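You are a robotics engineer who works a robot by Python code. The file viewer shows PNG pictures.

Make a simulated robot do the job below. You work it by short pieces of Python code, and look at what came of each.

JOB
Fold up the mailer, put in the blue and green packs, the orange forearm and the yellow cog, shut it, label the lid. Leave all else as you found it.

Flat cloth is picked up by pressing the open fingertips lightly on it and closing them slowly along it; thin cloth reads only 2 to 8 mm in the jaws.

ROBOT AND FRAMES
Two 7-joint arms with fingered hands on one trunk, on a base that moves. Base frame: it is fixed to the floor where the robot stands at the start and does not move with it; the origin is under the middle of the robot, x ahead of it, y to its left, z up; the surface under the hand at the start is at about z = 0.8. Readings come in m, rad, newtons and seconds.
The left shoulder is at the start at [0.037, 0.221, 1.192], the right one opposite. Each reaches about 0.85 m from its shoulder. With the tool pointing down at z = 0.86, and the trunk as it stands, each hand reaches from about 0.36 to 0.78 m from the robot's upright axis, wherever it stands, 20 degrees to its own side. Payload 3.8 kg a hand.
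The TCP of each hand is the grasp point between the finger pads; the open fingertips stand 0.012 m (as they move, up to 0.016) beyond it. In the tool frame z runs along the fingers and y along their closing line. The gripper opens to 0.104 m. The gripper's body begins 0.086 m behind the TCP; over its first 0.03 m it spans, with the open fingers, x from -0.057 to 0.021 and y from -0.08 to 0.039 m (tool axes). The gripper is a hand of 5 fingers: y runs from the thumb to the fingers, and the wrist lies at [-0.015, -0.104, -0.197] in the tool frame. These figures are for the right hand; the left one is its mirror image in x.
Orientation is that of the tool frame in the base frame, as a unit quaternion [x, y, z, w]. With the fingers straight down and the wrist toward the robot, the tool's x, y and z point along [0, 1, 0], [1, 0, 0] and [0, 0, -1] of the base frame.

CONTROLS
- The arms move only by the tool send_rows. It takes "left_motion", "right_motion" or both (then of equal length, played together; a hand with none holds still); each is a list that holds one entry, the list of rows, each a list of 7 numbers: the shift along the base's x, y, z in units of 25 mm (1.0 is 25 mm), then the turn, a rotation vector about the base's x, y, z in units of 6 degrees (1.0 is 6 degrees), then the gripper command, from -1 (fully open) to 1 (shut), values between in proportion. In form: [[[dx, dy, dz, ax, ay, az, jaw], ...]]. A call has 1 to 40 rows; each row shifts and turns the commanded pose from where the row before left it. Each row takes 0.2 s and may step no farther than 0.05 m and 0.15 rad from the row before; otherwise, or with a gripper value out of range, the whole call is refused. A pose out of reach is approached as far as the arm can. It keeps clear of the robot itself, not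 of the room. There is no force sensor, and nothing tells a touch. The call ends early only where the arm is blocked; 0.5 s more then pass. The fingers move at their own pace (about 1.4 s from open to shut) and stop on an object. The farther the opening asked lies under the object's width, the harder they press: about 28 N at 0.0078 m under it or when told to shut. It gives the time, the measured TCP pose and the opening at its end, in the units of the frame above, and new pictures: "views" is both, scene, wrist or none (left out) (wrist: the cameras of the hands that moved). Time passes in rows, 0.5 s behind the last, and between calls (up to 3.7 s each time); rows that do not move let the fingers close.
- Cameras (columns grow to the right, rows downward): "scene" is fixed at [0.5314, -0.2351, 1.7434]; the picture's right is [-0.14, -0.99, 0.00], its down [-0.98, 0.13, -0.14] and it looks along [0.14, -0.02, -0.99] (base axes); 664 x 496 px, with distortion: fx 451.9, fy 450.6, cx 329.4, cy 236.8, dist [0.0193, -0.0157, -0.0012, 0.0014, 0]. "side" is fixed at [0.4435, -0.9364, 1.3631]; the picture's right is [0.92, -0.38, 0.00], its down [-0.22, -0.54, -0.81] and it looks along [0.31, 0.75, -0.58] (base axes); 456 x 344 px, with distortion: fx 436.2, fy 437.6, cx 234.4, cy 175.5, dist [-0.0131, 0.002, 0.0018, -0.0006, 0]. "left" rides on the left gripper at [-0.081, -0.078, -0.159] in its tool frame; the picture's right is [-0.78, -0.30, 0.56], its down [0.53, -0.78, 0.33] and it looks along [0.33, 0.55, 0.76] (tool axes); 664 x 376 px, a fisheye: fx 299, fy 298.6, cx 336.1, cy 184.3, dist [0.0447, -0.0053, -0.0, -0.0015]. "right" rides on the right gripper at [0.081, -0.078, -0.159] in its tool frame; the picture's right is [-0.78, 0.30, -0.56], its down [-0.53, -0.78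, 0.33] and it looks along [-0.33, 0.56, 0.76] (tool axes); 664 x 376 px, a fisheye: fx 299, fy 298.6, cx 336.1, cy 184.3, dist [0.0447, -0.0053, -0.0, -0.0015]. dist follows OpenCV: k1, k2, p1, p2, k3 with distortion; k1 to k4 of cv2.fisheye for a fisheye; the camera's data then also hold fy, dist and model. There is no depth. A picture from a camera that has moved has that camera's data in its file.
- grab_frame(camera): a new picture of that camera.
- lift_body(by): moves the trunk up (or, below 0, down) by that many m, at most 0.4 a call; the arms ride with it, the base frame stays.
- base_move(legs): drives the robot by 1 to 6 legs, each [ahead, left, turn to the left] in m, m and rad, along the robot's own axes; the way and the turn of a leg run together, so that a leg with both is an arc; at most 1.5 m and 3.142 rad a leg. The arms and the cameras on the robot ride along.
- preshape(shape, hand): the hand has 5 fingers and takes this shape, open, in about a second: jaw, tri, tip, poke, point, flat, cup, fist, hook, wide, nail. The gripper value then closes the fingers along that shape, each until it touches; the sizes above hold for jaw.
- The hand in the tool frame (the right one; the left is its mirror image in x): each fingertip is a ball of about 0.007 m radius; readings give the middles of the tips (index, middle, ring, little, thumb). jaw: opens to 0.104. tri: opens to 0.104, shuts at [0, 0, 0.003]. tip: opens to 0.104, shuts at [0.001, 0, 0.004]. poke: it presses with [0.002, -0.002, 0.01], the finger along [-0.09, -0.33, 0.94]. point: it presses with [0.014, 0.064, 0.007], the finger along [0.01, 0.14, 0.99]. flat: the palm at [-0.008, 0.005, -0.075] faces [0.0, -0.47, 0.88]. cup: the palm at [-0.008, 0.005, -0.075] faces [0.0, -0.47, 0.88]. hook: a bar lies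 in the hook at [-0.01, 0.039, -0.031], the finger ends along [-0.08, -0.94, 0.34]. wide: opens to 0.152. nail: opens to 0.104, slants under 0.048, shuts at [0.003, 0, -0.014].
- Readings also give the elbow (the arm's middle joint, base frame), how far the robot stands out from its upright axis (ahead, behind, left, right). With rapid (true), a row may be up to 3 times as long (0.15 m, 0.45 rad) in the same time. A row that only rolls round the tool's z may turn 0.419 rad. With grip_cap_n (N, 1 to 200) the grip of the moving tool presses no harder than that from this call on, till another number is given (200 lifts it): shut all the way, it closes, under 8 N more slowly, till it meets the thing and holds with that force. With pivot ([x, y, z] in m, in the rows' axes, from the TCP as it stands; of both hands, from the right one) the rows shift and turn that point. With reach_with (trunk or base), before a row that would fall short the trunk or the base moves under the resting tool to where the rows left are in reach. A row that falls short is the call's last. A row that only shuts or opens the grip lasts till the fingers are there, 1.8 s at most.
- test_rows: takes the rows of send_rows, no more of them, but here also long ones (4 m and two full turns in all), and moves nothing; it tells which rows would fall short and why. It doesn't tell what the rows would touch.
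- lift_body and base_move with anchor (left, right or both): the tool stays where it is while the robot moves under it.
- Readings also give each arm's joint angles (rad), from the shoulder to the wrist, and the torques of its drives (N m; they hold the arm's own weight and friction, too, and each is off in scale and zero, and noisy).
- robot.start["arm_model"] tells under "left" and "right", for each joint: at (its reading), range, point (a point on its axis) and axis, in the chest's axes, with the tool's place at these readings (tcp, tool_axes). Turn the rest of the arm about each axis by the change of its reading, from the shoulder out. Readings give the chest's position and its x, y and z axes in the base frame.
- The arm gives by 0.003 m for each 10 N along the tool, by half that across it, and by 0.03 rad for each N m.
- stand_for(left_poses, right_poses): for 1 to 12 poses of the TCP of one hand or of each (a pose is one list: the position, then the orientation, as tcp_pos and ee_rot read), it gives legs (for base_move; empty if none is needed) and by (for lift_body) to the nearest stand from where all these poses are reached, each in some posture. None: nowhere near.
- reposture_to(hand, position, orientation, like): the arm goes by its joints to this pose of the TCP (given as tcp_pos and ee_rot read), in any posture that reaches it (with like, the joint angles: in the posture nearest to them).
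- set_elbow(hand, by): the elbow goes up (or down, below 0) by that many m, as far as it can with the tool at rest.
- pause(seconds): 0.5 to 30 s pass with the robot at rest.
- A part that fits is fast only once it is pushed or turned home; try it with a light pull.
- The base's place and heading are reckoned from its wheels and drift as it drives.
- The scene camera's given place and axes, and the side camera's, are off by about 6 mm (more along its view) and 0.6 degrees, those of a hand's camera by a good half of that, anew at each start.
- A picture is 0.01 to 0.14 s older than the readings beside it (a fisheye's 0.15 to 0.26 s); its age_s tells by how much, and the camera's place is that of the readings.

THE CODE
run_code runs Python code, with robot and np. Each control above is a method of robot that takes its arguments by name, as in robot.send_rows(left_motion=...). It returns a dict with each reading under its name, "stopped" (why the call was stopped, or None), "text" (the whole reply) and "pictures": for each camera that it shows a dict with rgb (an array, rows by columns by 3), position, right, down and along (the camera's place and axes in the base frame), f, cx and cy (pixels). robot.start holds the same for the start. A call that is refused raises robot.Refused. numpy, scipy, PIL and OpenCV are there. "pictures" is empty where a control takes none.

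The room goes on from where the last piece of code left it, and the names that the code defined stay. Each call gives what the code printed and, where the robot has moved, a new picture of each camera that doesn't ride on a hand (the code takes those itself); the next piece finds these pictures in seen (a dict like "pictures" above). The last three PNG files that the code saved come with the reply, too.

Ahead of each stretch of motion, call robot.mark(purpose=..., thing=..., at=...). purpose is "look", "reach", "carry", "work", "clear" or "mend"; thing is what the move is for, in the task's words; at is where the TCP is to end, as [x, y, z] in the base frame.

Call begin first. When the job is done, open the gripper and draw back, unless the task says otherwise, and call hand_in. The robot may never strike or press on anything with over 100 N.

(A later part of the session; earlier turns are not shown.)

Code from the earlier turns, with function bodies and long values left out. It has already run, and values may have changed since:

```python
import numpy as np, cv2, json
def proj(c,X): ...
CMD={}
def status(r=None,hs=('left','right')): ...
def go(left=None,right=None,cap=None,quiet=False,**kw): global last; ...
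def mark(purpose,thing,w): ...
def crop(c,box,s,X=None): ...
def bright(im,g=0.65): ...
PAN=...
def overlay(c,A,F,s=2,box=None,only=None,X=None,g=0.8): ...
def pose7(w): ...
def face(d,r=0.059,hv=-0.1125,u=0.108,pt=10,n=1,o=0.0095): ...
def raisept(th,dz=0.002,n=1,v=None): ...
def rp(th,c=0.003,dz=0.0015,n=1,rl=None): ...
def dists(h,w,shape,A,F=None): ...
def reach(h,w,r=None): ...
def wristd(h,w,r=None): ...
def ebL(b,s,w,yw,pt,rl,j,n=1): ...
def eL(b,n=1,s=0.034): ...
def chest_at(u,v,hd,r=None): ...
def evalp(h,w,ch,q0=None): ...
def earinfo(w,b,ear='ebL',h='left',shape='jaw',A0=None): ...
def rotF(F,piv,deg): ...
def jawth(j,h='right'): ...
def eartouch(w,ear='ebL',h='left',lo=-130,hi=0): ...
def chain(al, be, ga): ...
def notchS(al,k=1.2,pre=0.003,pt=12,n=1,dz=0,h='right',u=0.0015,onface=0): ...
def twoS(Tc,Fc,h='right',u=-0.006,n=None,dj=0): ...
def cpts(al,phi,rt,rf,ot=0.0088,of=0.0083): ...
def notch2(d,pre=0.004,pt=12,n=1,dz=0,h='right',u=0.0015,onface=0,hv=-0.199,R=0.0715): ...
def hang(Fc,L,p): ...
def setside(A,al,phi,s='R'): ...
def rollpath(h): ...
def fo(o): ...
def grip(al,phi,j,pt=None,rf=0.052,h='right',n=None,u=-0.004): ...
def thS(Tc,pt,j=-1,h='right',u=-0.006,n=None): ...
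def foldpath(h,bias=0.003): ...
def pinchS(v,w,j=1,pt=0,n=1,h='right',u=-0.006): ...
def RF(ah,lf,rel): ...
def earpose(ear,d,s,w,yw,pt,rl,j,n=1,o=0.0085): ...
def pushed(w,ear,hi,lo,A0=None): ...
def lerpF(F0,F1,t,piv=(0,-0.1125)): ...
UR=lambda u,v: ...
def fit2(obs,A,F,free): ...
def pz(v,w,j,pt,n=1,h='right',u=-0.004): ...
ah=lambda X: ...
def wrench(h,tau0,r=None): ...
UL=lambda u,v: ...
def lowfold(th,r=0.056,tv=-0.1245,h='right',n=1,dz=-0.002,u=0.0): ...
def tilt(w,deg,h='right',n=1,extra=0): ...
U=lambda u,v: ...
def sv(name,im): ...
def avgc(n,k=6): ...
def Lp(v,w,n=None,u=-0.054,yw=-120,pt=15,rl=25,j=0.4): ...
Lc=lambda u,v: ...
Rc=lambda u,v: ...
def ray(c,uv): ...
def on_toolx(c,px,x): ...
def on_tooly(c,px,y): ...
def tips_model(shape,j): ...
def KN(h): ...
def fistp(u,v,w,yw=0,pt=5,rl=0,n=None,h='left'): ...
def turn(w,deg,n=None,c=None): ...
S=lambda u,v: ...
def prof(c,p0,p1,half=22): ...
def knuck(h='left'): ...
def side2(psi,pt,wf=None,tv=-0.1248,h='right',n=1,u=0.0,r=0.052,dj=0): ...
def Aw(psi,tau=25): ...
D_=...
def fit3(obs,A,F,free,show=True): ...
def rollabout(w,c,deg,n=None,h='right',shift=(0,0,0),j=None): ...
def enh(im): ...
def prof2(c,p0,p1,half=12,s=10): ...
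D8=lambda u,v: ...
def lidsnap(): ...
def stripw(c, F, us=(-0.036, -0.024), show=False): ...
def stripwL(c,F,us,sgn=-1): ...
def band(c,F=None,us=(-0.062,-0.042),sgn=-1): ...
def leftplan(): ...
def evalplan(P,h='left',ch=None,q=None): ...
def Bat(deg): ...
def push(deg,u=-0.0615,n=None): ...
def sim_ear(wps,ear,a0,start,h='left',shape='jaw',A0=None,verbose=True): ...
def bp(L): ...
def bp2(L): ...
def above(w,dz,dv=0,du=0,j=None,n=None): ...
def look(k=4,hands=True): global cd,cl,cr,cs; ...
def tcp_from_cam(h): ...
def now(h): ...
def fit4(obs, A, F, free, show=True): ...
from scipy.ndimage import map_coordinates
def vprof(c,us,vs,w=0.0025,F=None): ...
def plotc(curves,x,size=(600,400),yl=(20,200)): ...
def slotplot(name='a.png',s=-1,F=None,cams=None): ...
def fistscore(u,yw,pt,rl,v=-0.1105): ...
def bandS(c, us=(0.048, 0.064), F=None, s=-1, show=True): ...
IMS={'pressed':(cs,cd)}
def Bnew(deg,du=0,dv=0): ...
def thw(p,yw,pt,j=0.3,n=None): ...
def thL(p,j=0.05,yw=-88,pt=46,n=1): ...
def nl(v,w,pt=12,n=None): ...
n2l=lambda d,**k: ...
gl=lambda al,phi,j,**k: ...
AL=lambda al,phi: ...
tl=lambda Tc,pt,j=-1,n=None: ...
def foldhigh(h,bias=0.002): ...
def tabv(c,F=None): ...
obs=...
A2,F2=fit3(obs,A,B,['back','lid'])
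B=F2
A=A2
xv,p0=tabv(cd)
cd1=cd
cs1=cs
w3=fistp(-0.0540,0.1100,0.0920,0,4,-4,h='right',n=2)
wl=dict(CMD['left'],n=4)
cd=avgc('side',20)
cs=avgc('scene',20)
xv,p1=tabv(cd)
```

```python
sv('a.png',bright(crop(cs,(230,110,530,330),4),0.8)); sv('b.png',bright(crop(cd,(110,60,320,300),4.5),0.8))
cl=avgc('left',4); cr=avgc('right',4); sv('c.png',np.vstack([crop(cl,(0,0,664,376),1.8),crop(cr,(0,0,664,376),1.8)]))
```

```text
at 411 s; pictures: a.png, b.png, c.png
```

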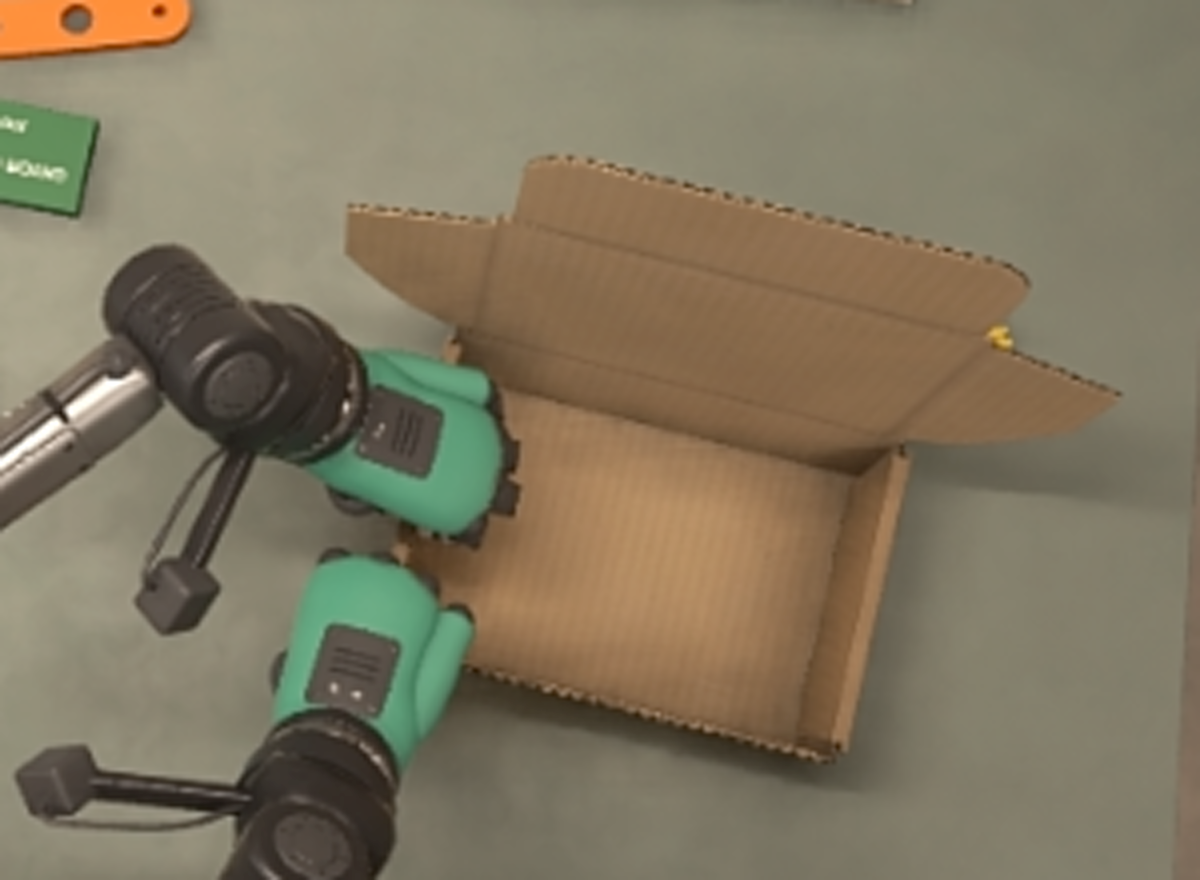

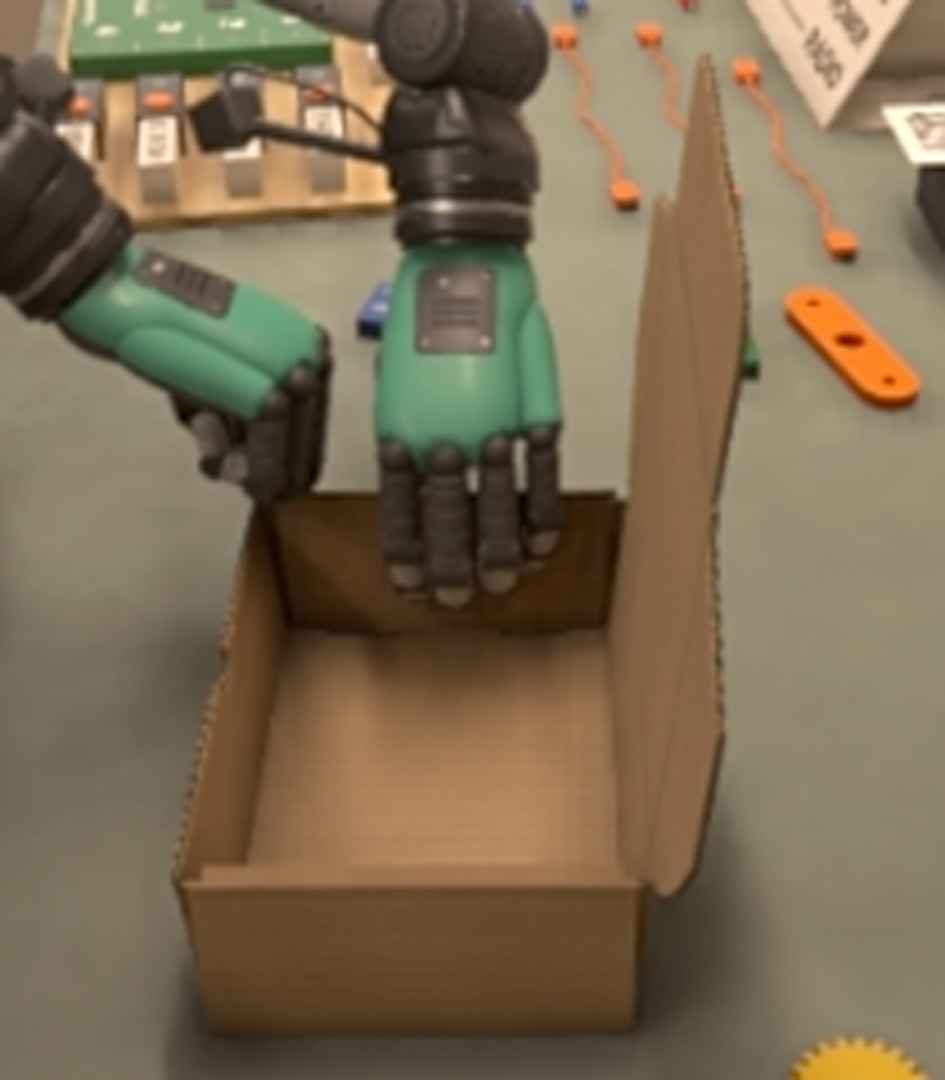

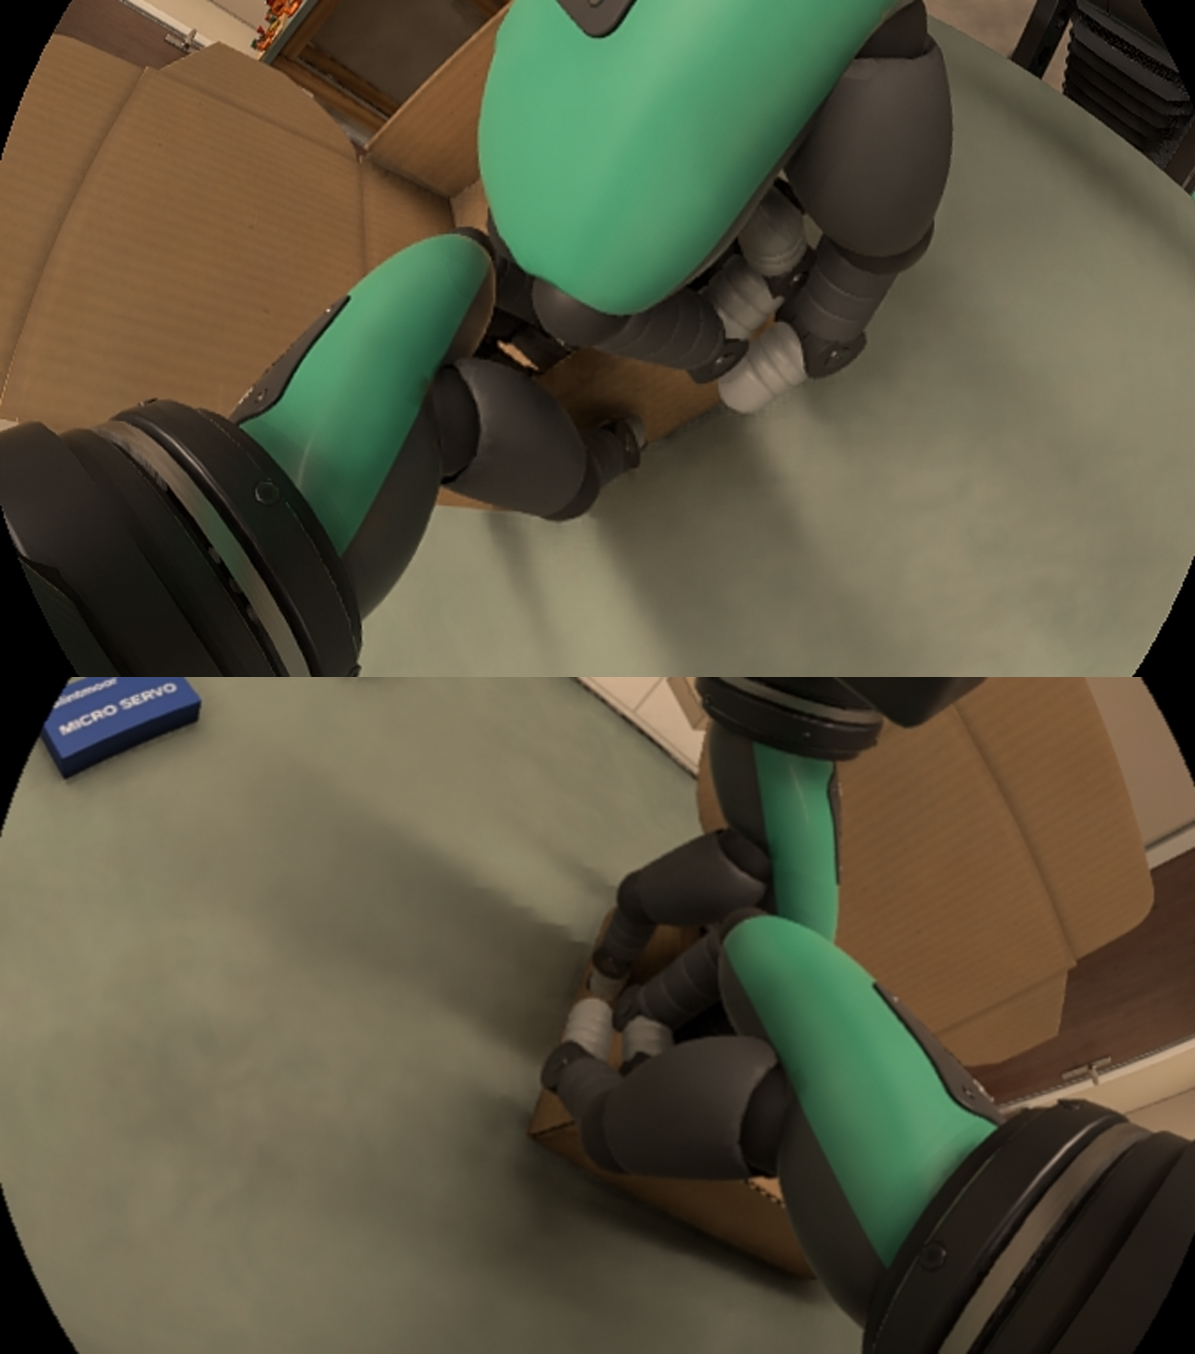

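```python
obs=[(cs,'dL',(0.2645,0.17),S(348,206)),(cs,'dR',(0.2645,-0.17),S(1121,394)),(cs,'dL',(0.212,0.17),S(347,252)),(cs,'oR',(-0.0755,-0.191),S(846,751)),(cs,'oR',(0.0755,-0.191),S(910,455)),(cs,'oL',(0.0755,0.191),S(453,342)),
(cd,'oR',(-0.0755,-0.1165),D_(211,1030)),(cd,'oR',(0.0755,-0.1165),D_(635,1029)),(cd,'oR',(-0.0755,-0.191),D_(186,885)),(cd,'oR',(0.0755,-0.191),D_(642,886))]
A2,F2=fit3(obs,A,B,['back','lid']); print(B.b(F2.w((0,0.11,0))),B.b(F2.w((-0.055,0.11,0))),np.degrees(F2.yaw-B.yaw))
sv('a.png',np.hstack([bright(crop(cs,(320,230,360,265),18),0.5),overlay(cs,A2,F2,18,(320,230,360,265),only=['iL','oL'],g=0.5)]))
sv('b.png',overlay(cd,A2,F2,14,(160,160,255,215),only=['iL','base'],g=0.5))
B=F2; A=A2; print(knuck('right')); status()
```

```text
cen [ 0.6197 -0.3667] yaw -21.91 {'back': 84.8, 'lid': -1.2} res [-0.5 -0.3  0.1  0.1 -0.3 -0.1 -0.2  0.3  0.3 -1.1 -1.3 -1.4 -0.1  1.2 -0.6  0.8  0.3  0.8 -1.  -0. ]
[0.0004 0.1052 0.    ] [-0.0545  0.1041  0.    ] 1.1582438844005178
[-0.0557  0.1159  0.0883]
left jaw tcp [-0.0022  0.1173  0.0388] ypr [-90.2  -2.8  -0.1] err mm [ 1.2 -0.8 -1.7] deg [-0.2  0.1 -0.2] w 0.0145
   idx [-0.0079  0.1036  0.0348] mid [0.007  0.1033 0.0363] thumb [-0.0032  0.1218  0.0391] | tool idx [-0.0056, 0.0139, 0.0033] th [-0.001, -0.0045, -0.0001]
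   q [1.154, 0.599, -1.283, 1.438, 1.667, -1.161, -1.037] tau [14.52, 1.64, 6.31, 1.37, 0.3, 0.25, 0.21] elbow [-0.26  0.39  0.28]
right fist tcp [-0.0764  0.1233  0.0572] ypr [-1.   4.1 -3.7] err mm [-1.3  0.1 -3.7] deg [ 0.3 -0.1  0.2] w 0.0002
   idx [-0.0855  0.1324  0.1136] mid [-0.0874  0.1184  0.1153] thumb [-0.06    0.144   0.0766] | tool idx [0.0053, -0.0051, -0.0574] th [0.0197, 0.0175, -0.0195]
   q [0.759, 0.106, -1.241, 1.813, -0.054, -1.838, 1.304] tau [10.31, -5.62, 3.91, 3.71, -0.83, 0.2, -0.04] elbow [-0.22 -0.2   0.17]
at 411 s; pictures: a.png, b.png
```

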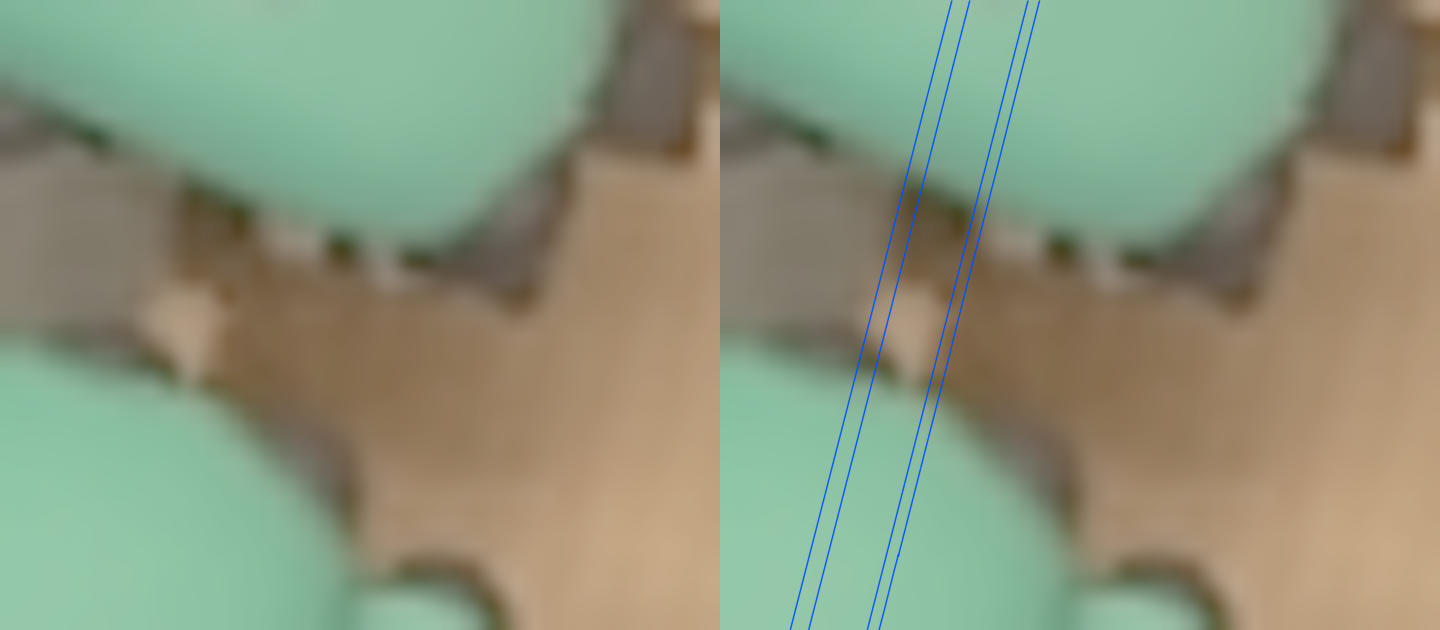

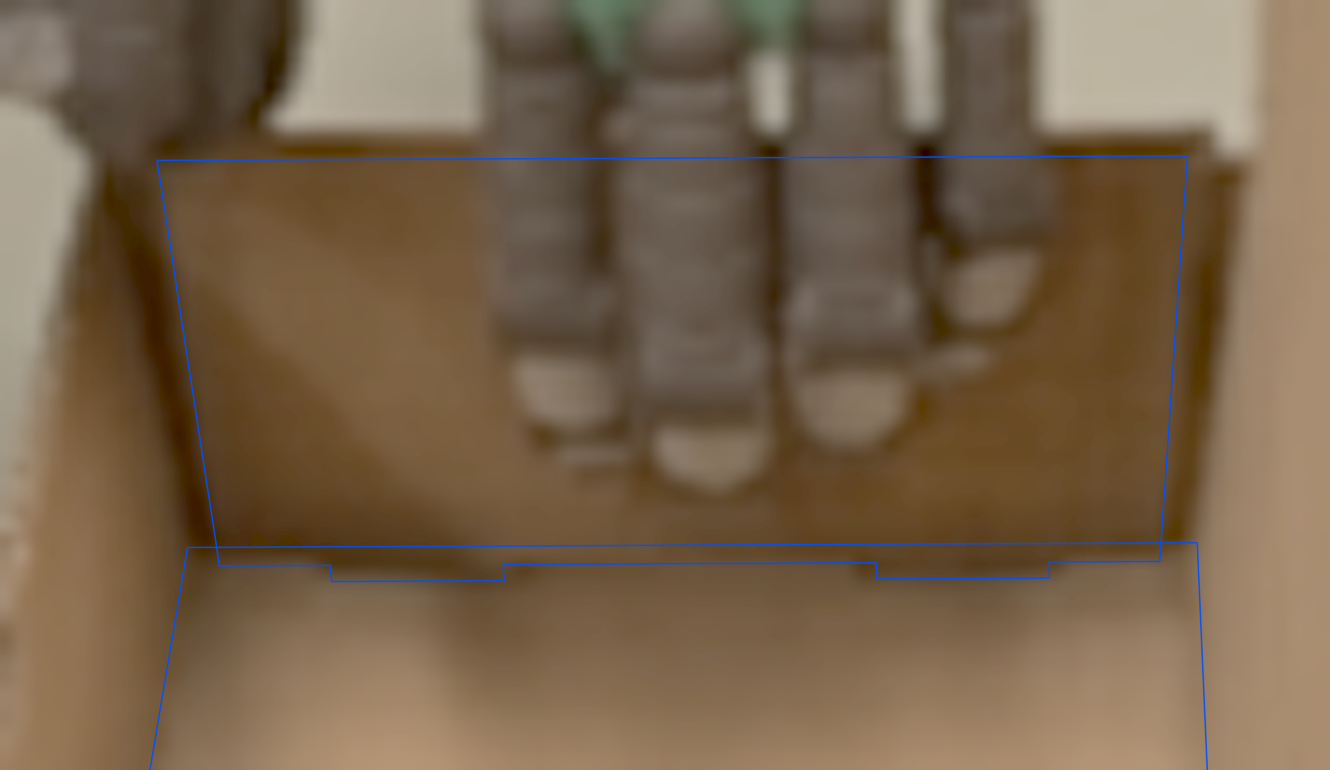

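```python
cd1=cd; cs1=cs
ws=[fistp(-0.0540,0.1110,0.093,0,4,-4,h='right',n=1),fistp(-0.0535,0.1100,0.084,0,4,-4,h='right',n=1),fistp(-0.0530,0.1090,0.0705,0,4,-4,h='right',n=1)]
wl=dict(above(CMD['left'],-0.0055),n=3)
mark('work','mailer: press the left strip down so the tabs click in',ws[-1])
go([wl],ws,cap=16); print('knuckle',knuck('right'))
cd=avgc('side',20); cs=avgc('scene',20)
sv('a.png',np.vstack([bright(crop(cd1,(160,160,255,215),10),0.5),bright(crop(cd,(160,160,255,215),10),0.5)]))
sv('b.png',overlay(cd,A,B,14,(160,160,255,215),only=['iL','base'],g=0.5))
sv('c.png',np.hstack([bright(crop(cs1,(320,230,360,265),18),0.5),bright(crop(cs,(320,230,360,265),18),0.5)]))
```

```text
t 411.8 3 rows
left jaw tcp [-0.0038  0.117   0.037 ] ypr [-90.1  -3.    0.2] err mm [-0.3 -1.   2. ] deg [-0.  -0.2 -0.1] w 0.0139
   idx [-0.0099  0.1042  0.0339] mid [0.008  0.1037 0.0347] thumb [-0.0034  0.1227  0.0363] | tool idx [-0.0061, 0.013, 0.0024] th [0.0003, -0.0056, 0.001]
   q [1.148, 0.595, -1.285, 1.429, 1.663, -1.154, -1.044] tau [12.38, 1.39, 4.97, 1.81, 0.62, -0.23, 0.23] elbow [-0.26  0.39  0.27]
right fist tcp [-0.0735  0.118   0.0532] ypr [-0.1  5.8 -3.2] err mm [ 0.4  2.1 13.8] deg [ 0.8 -1.8 -0. ] w 0.0002
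   idx [-0.0844  0.1265  0.1094] mid [-0.087   0.1119  0.1114] thumb [-0.0581  0.1388  0.0732] | tool idx [0.0053, -0.0051, -0.0574] th [0.0197, 0.0175, -0.0195]
   q [0.745, 0.138, -1.251, 1.829, -0.08, -1.798, 1.304] tau [-0.79, 3.06, -2.23, -2.34, 3.23, -0.08, -0.11] elbow [-0.23 -0.21  0.17]
knuckle [-0.0536  0.1107  0.0848]
at 412 s; pictures: scene, side, a.png, b.png, c.png
```

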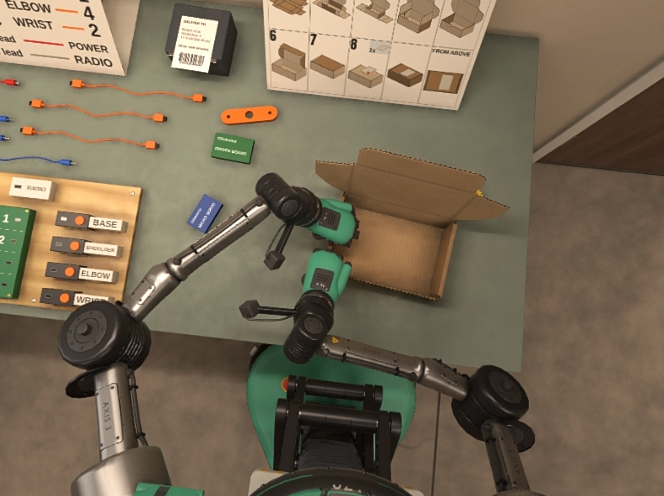

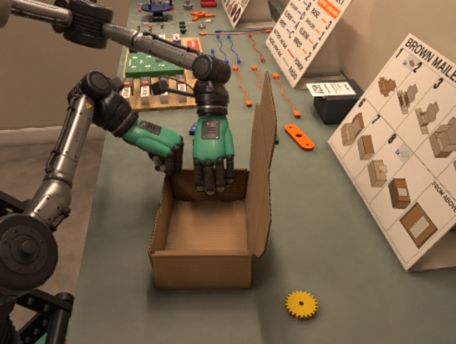

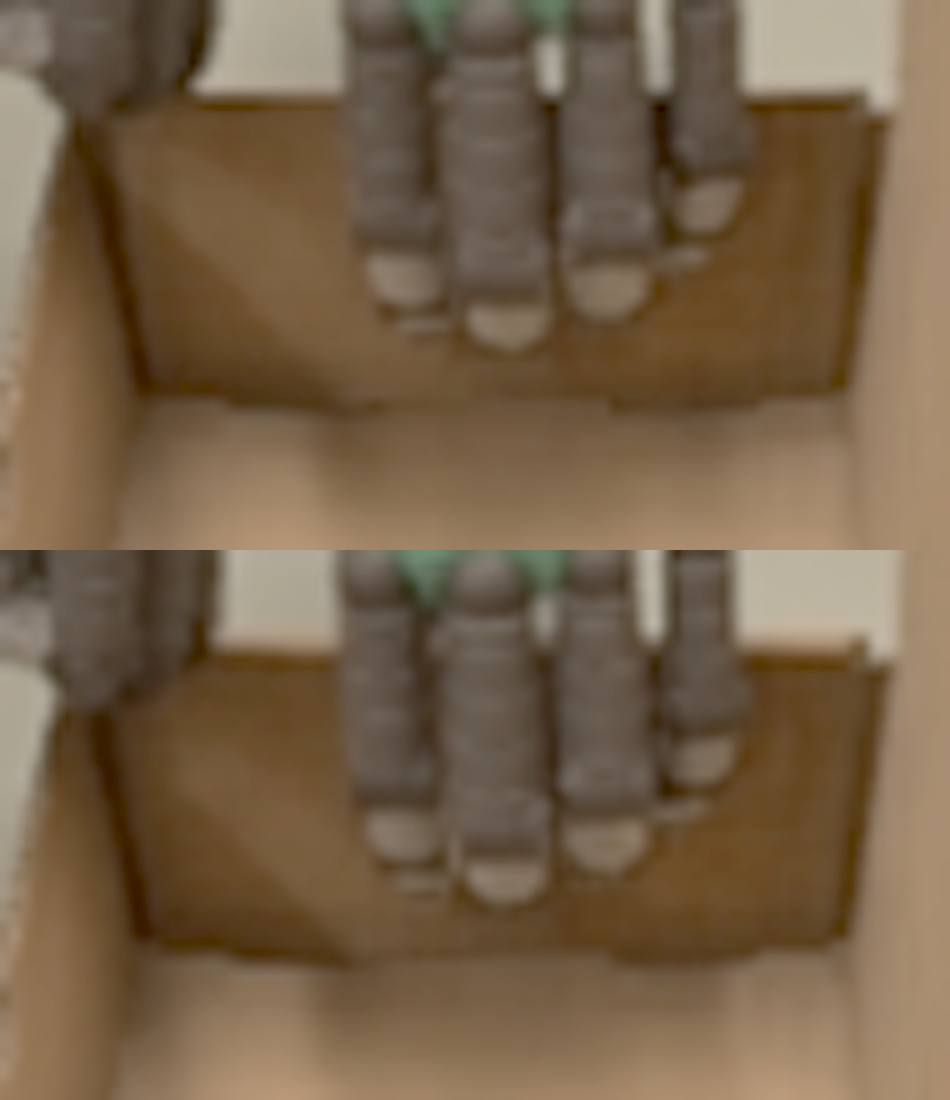

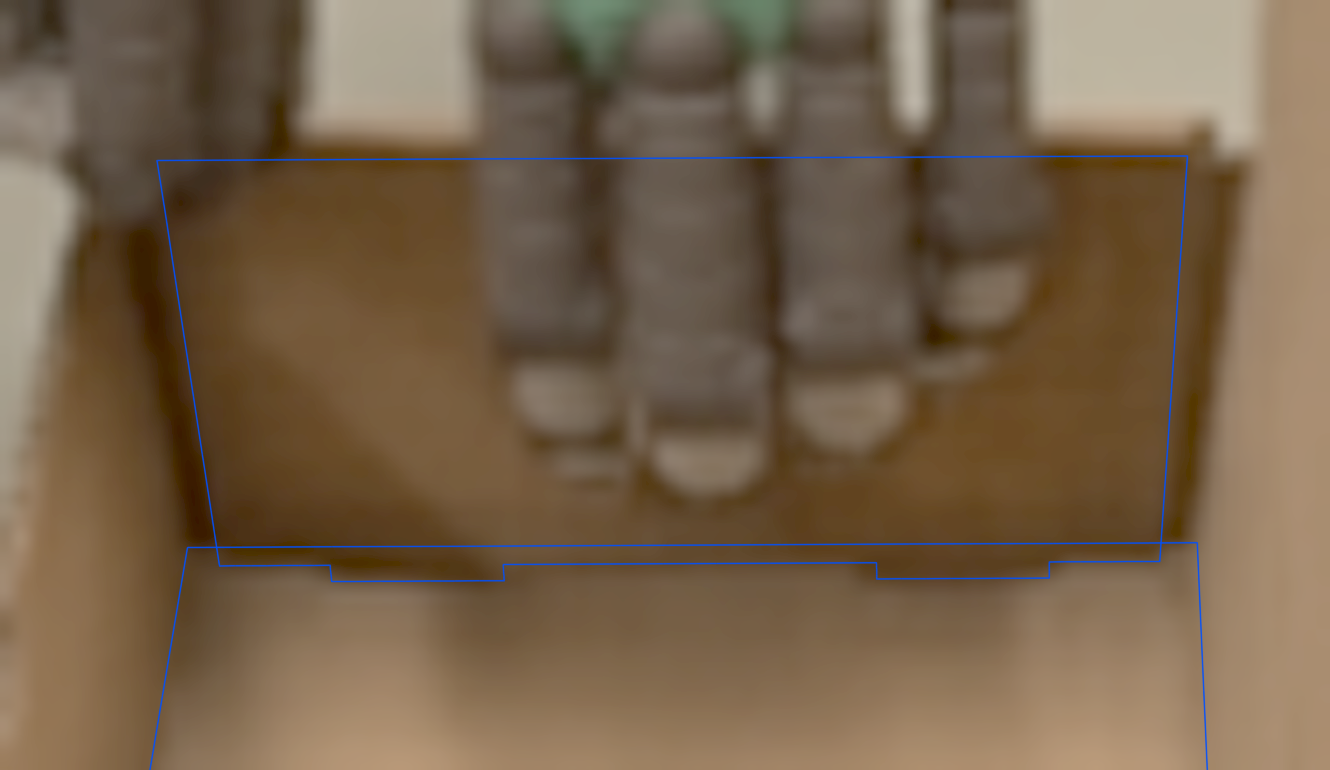

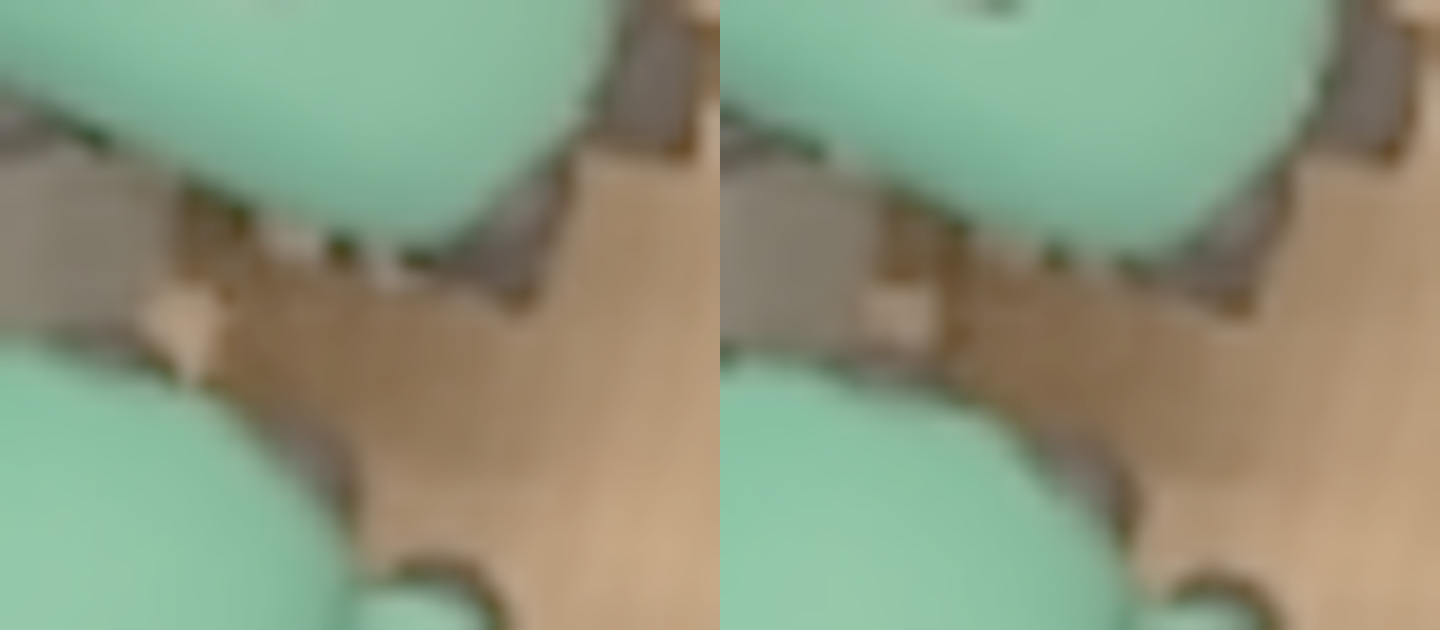

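```python
def wprof(c,us,F=None,v=0.1073):
    F=F or B; ws=np.arange(-0.012,0.095,0.0002); U,Wv=np.meshgrid(np.linspace(*us,15),ws); X=np.stack([U.ravel(),np.full(U.size,v),Wv.ravel()],1); uv=proj(c,F.w(X))
    return ws*1000,np.stack([map_coordinates(c['rgb'][:,:,k].astype(float),[uv[:,1],uv[:,0]],order=3).reshape(U.shape).mean(1) for k in range(3)],1)
cd=avgc('side',40)
rows=[]
for us,sl,yl in (((-0.066,-0.056),slice(0,150),(10,90)),((-0.047,-0.034),slice(0,150),(10,90)),((0.032,0.047),slice(0,150),(10,90)),((0.056,0.066),slice(0,150),(10,90)),((-0.015,0.015),slice(0,150),(10,90)),((0.052,0.064),slice(380,530),(10,160))):
    xw,a=wprof(cd1,us); _,b=wprof(cd,us)
    rows.append(plotc([(a[sl,0],(0,0,255)),(b[sl,0],(255,0,0)),(a[sl,2],(160,160,255)),(b[sl,2],(255,160,160))],xw[sl],yl=yl))
sv('a.png',np.vstack([np.hstack(rows[:3]),np.hstack(rows[3:])]))
```

```text
at 412 s; pictures: a.png
```

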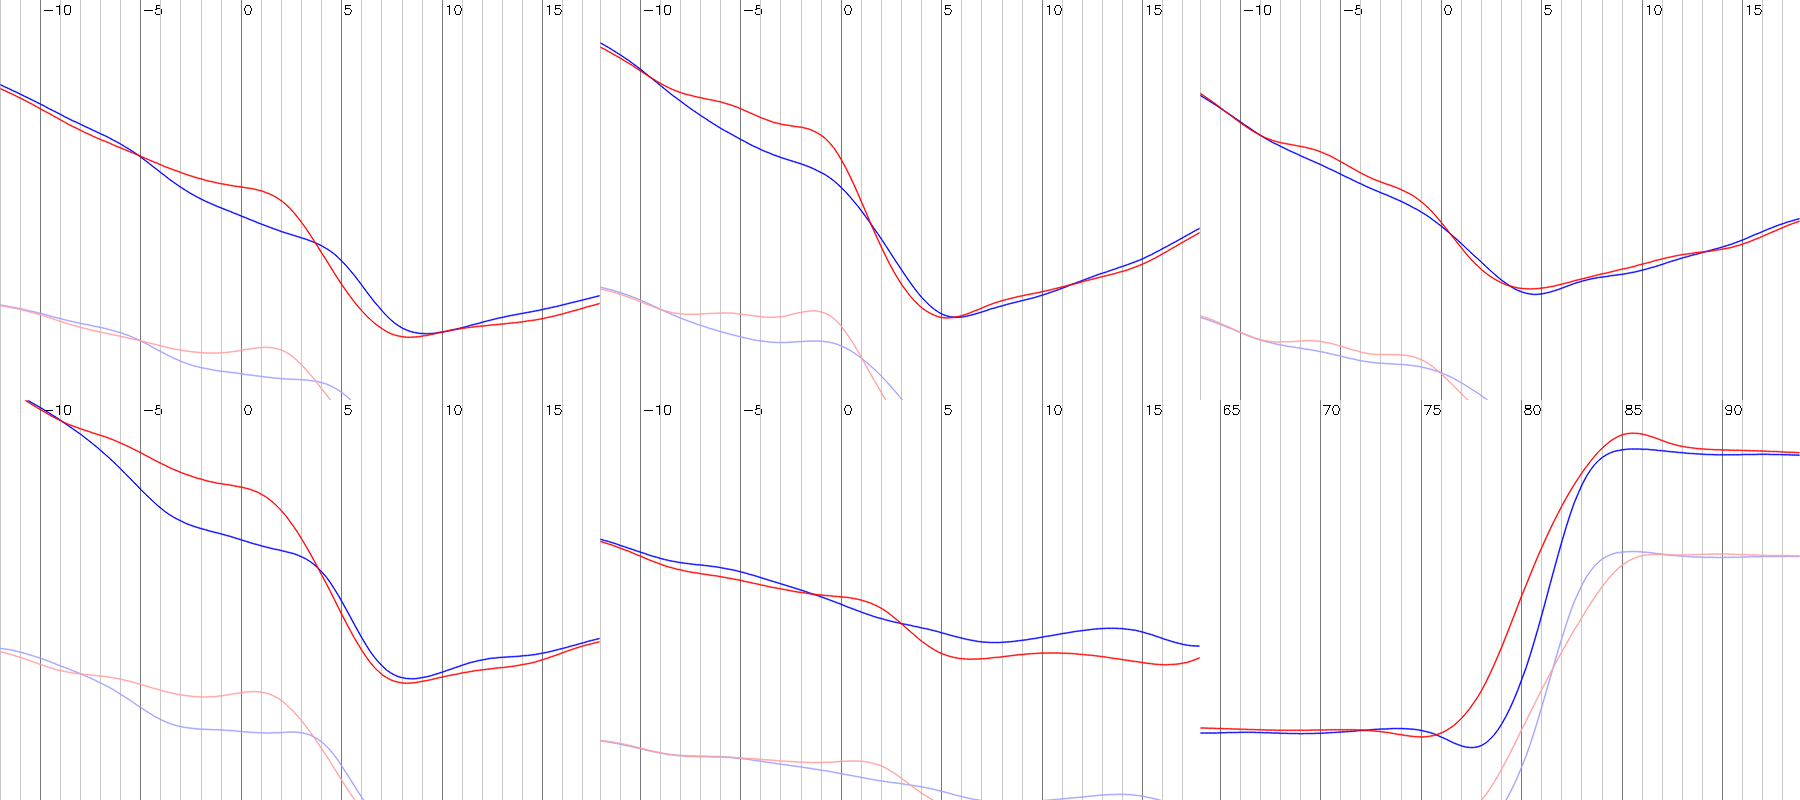

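```python
cd2=cd
hov=fistp(-0.0560,0.1095,0.101,0,4,-4,h='right',n=2)
wL=dict(CMD['left'],n=2); wL2=dict(above(CMD['left'],0.001,dv=-0.004),j=0.55,n=3)
mark('clear','mailer: let the left wall go to see that it holds',hov)
go([wL,wL2],[hov]); print('knuckle',knuck('right'))
cd=avgc('side',40); cs=avgc('scene',8)
def cmpw(ca,cb,name='a.png'):
    rows=[]
    for us,sl,yl in (((-0.066,-0.056),slice(0,150),(10,90)),((-0.047,-0.034),slice(0,150),(10,90)),((0.032,0.047),slice(0,150),(10,90)),((0.056,0.066),slice(0,150),(10,90)),((-0.048,-0.036),slice(380,530),(10,160)),((0.052,0.064),slice(380,530),(10,160))):
        xw,a=wprof(ca,us); _,b=wprof(cb,us)
        rows.append(plotc([(a[sl,0],(0,0,255)),(b[sl,0],(255,0,0)),(a[sl,2],(160,160,255)),(b[sl,2],(255,160,160))],xw[sl],yl=yl))
    sv(name,np.vstack([np.hstack(rows[:3]),np.hstack(rows[3:])]))
cmpw(cd2,cd)
sv('b.png',np.vstack([bright(crop(cd2,(160,160,255,215),10),0.5),bright(crop(cd,(160,160,255,215),10),0.5)]))
```

```text
t 414.0 5 rows
left jaw tcp [-0.0057  0.113   0.0357] ypr [-90.1  -3.   -0.1] err mm [-2.3 -1.  -0.3] deg [ 0.   0.1 -0.1] w 0.0225
   idx [-0.0118  0.0954  0.0307] mid [0.006  0.0957 0.0317] thumb [-0.0061  0.1322  0.0339] | tool idx [-0.0061, 0.0179, 0.0041] th [-0.0004, -0.019, 0.0028]
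   q [1.147, 0.593, -1.286, 1.44, 1.658, -1.152, -1.031] tau [15.02, 1.76, 7.08, 1.08, 0.39, 0.14, 0.06] elbow [-0.26  0.39  0.28]
right fist tcp [-0.0764  0.116   0.0676] ypr [-0.   4.2 -3.7] err mm [ 0.5 -0.3 -2.3] deg [ 0.3 -0.2 -0. ] w 0.0002
   idx [-0.0857  0.125   0.124 ] mid [-0.0877  0.1097  0.1253] thumb [-0.0604  0.137   0.087 ] | tool idx [0.0053, -0.0051, -0.0574] th [0.0197, 0.0175, -0.0195]
   q [0.77, 0.133, -1.234, 1.862, -0.035, -1.854, 1.286] tau [10.11, -6.16, 3.97, 3.77, -0.86, 0.24, -0.02] elbow [-0.22 -0.2   0.17]
knuckle [-0.0556  0.109   0.0987]
at 414 s; pictures: scene, side, a.png, b.png
```

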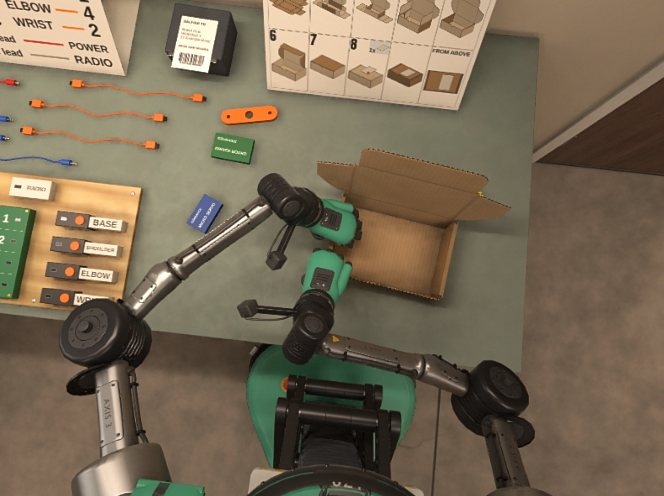

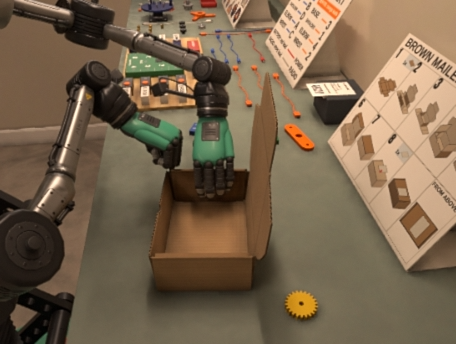

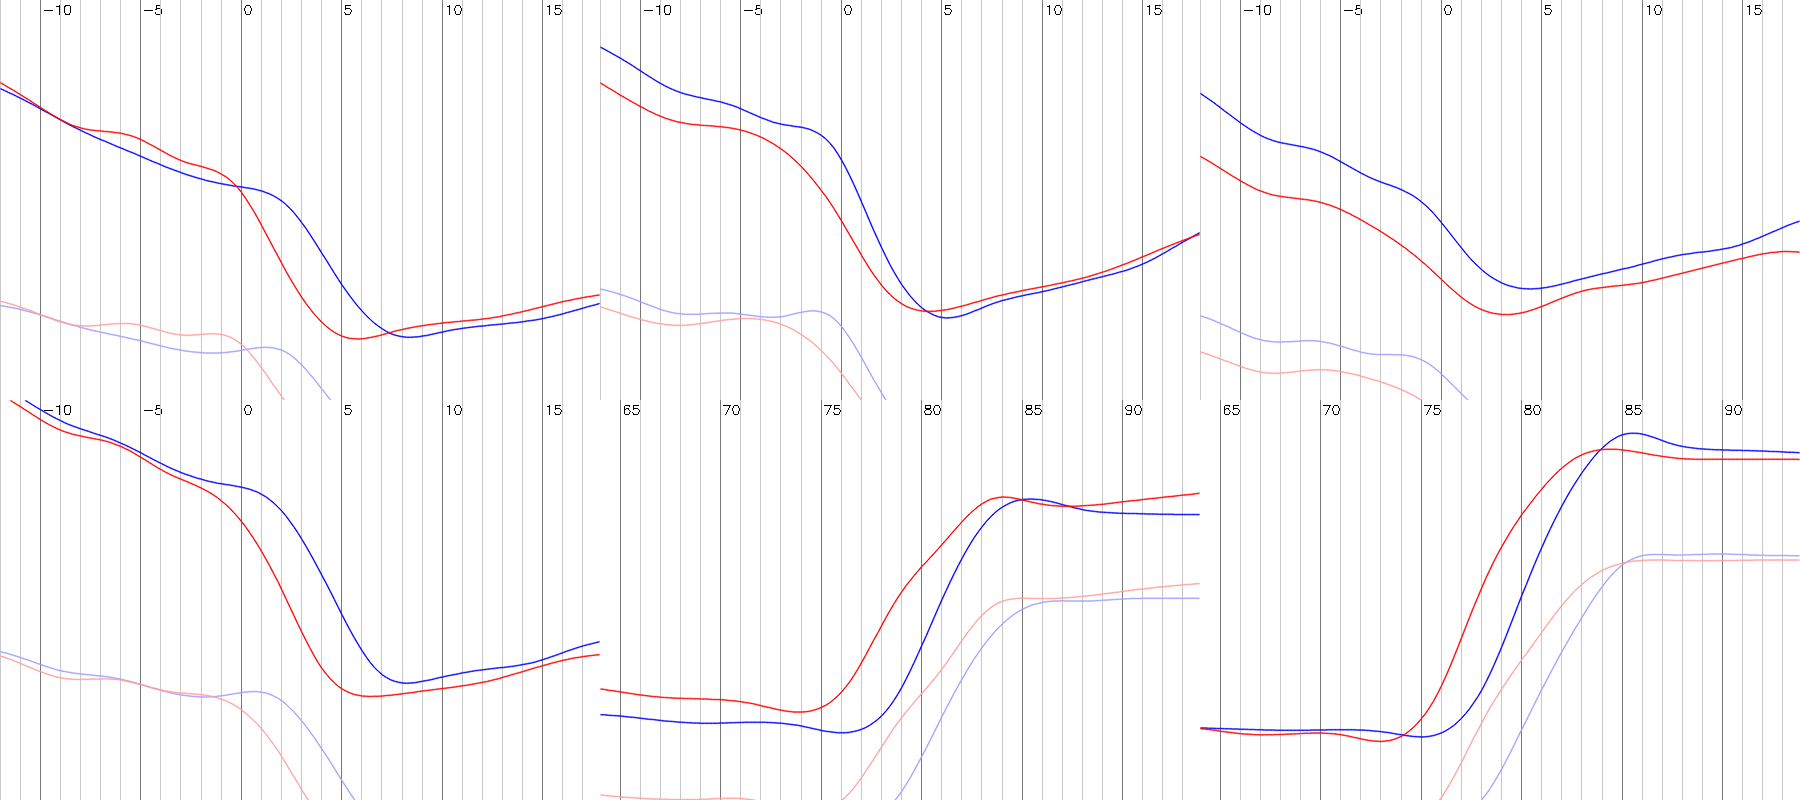

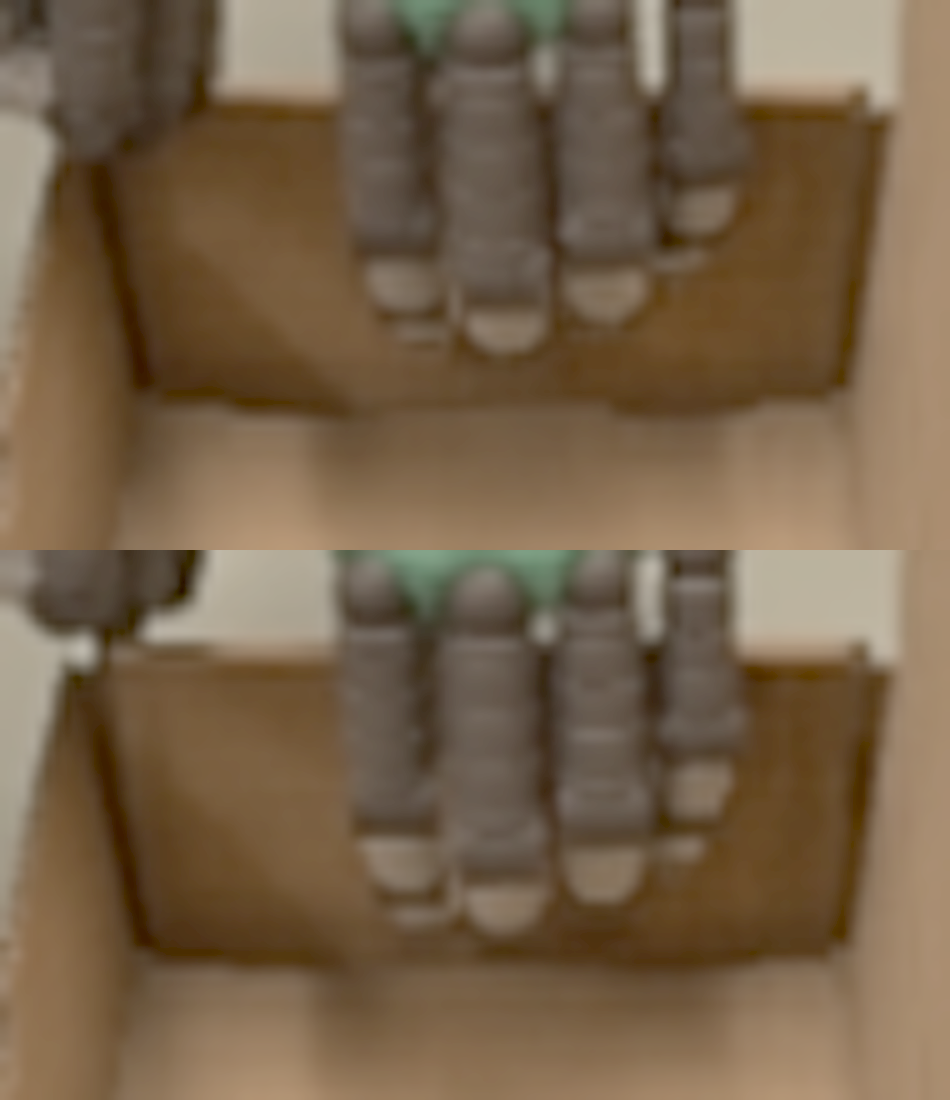

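```python
cs=avgc('scene',16); cd=avgc('side',24); cr=avgc('right',8)
sv('a.png',bright(crop(cs,(175,90,295,240),8),0.8)); sv('b.png',np.hstack([bright(crop(cd,(260,110,330,165),10),0.8),bright(crop(cd,(270,277,340,332),10),0.8)])); sv('c.png',crop(cr,(0,0,332,188),4))
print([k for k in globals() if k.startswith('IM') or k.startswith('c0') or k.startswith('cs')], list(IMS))
```

```text
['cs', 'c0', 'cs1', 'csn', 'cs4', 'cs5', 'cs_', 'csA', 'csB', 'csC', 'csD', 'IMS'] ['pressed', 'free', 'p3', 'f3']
at 414 s; pictures: a.png, b.png, c.png
```

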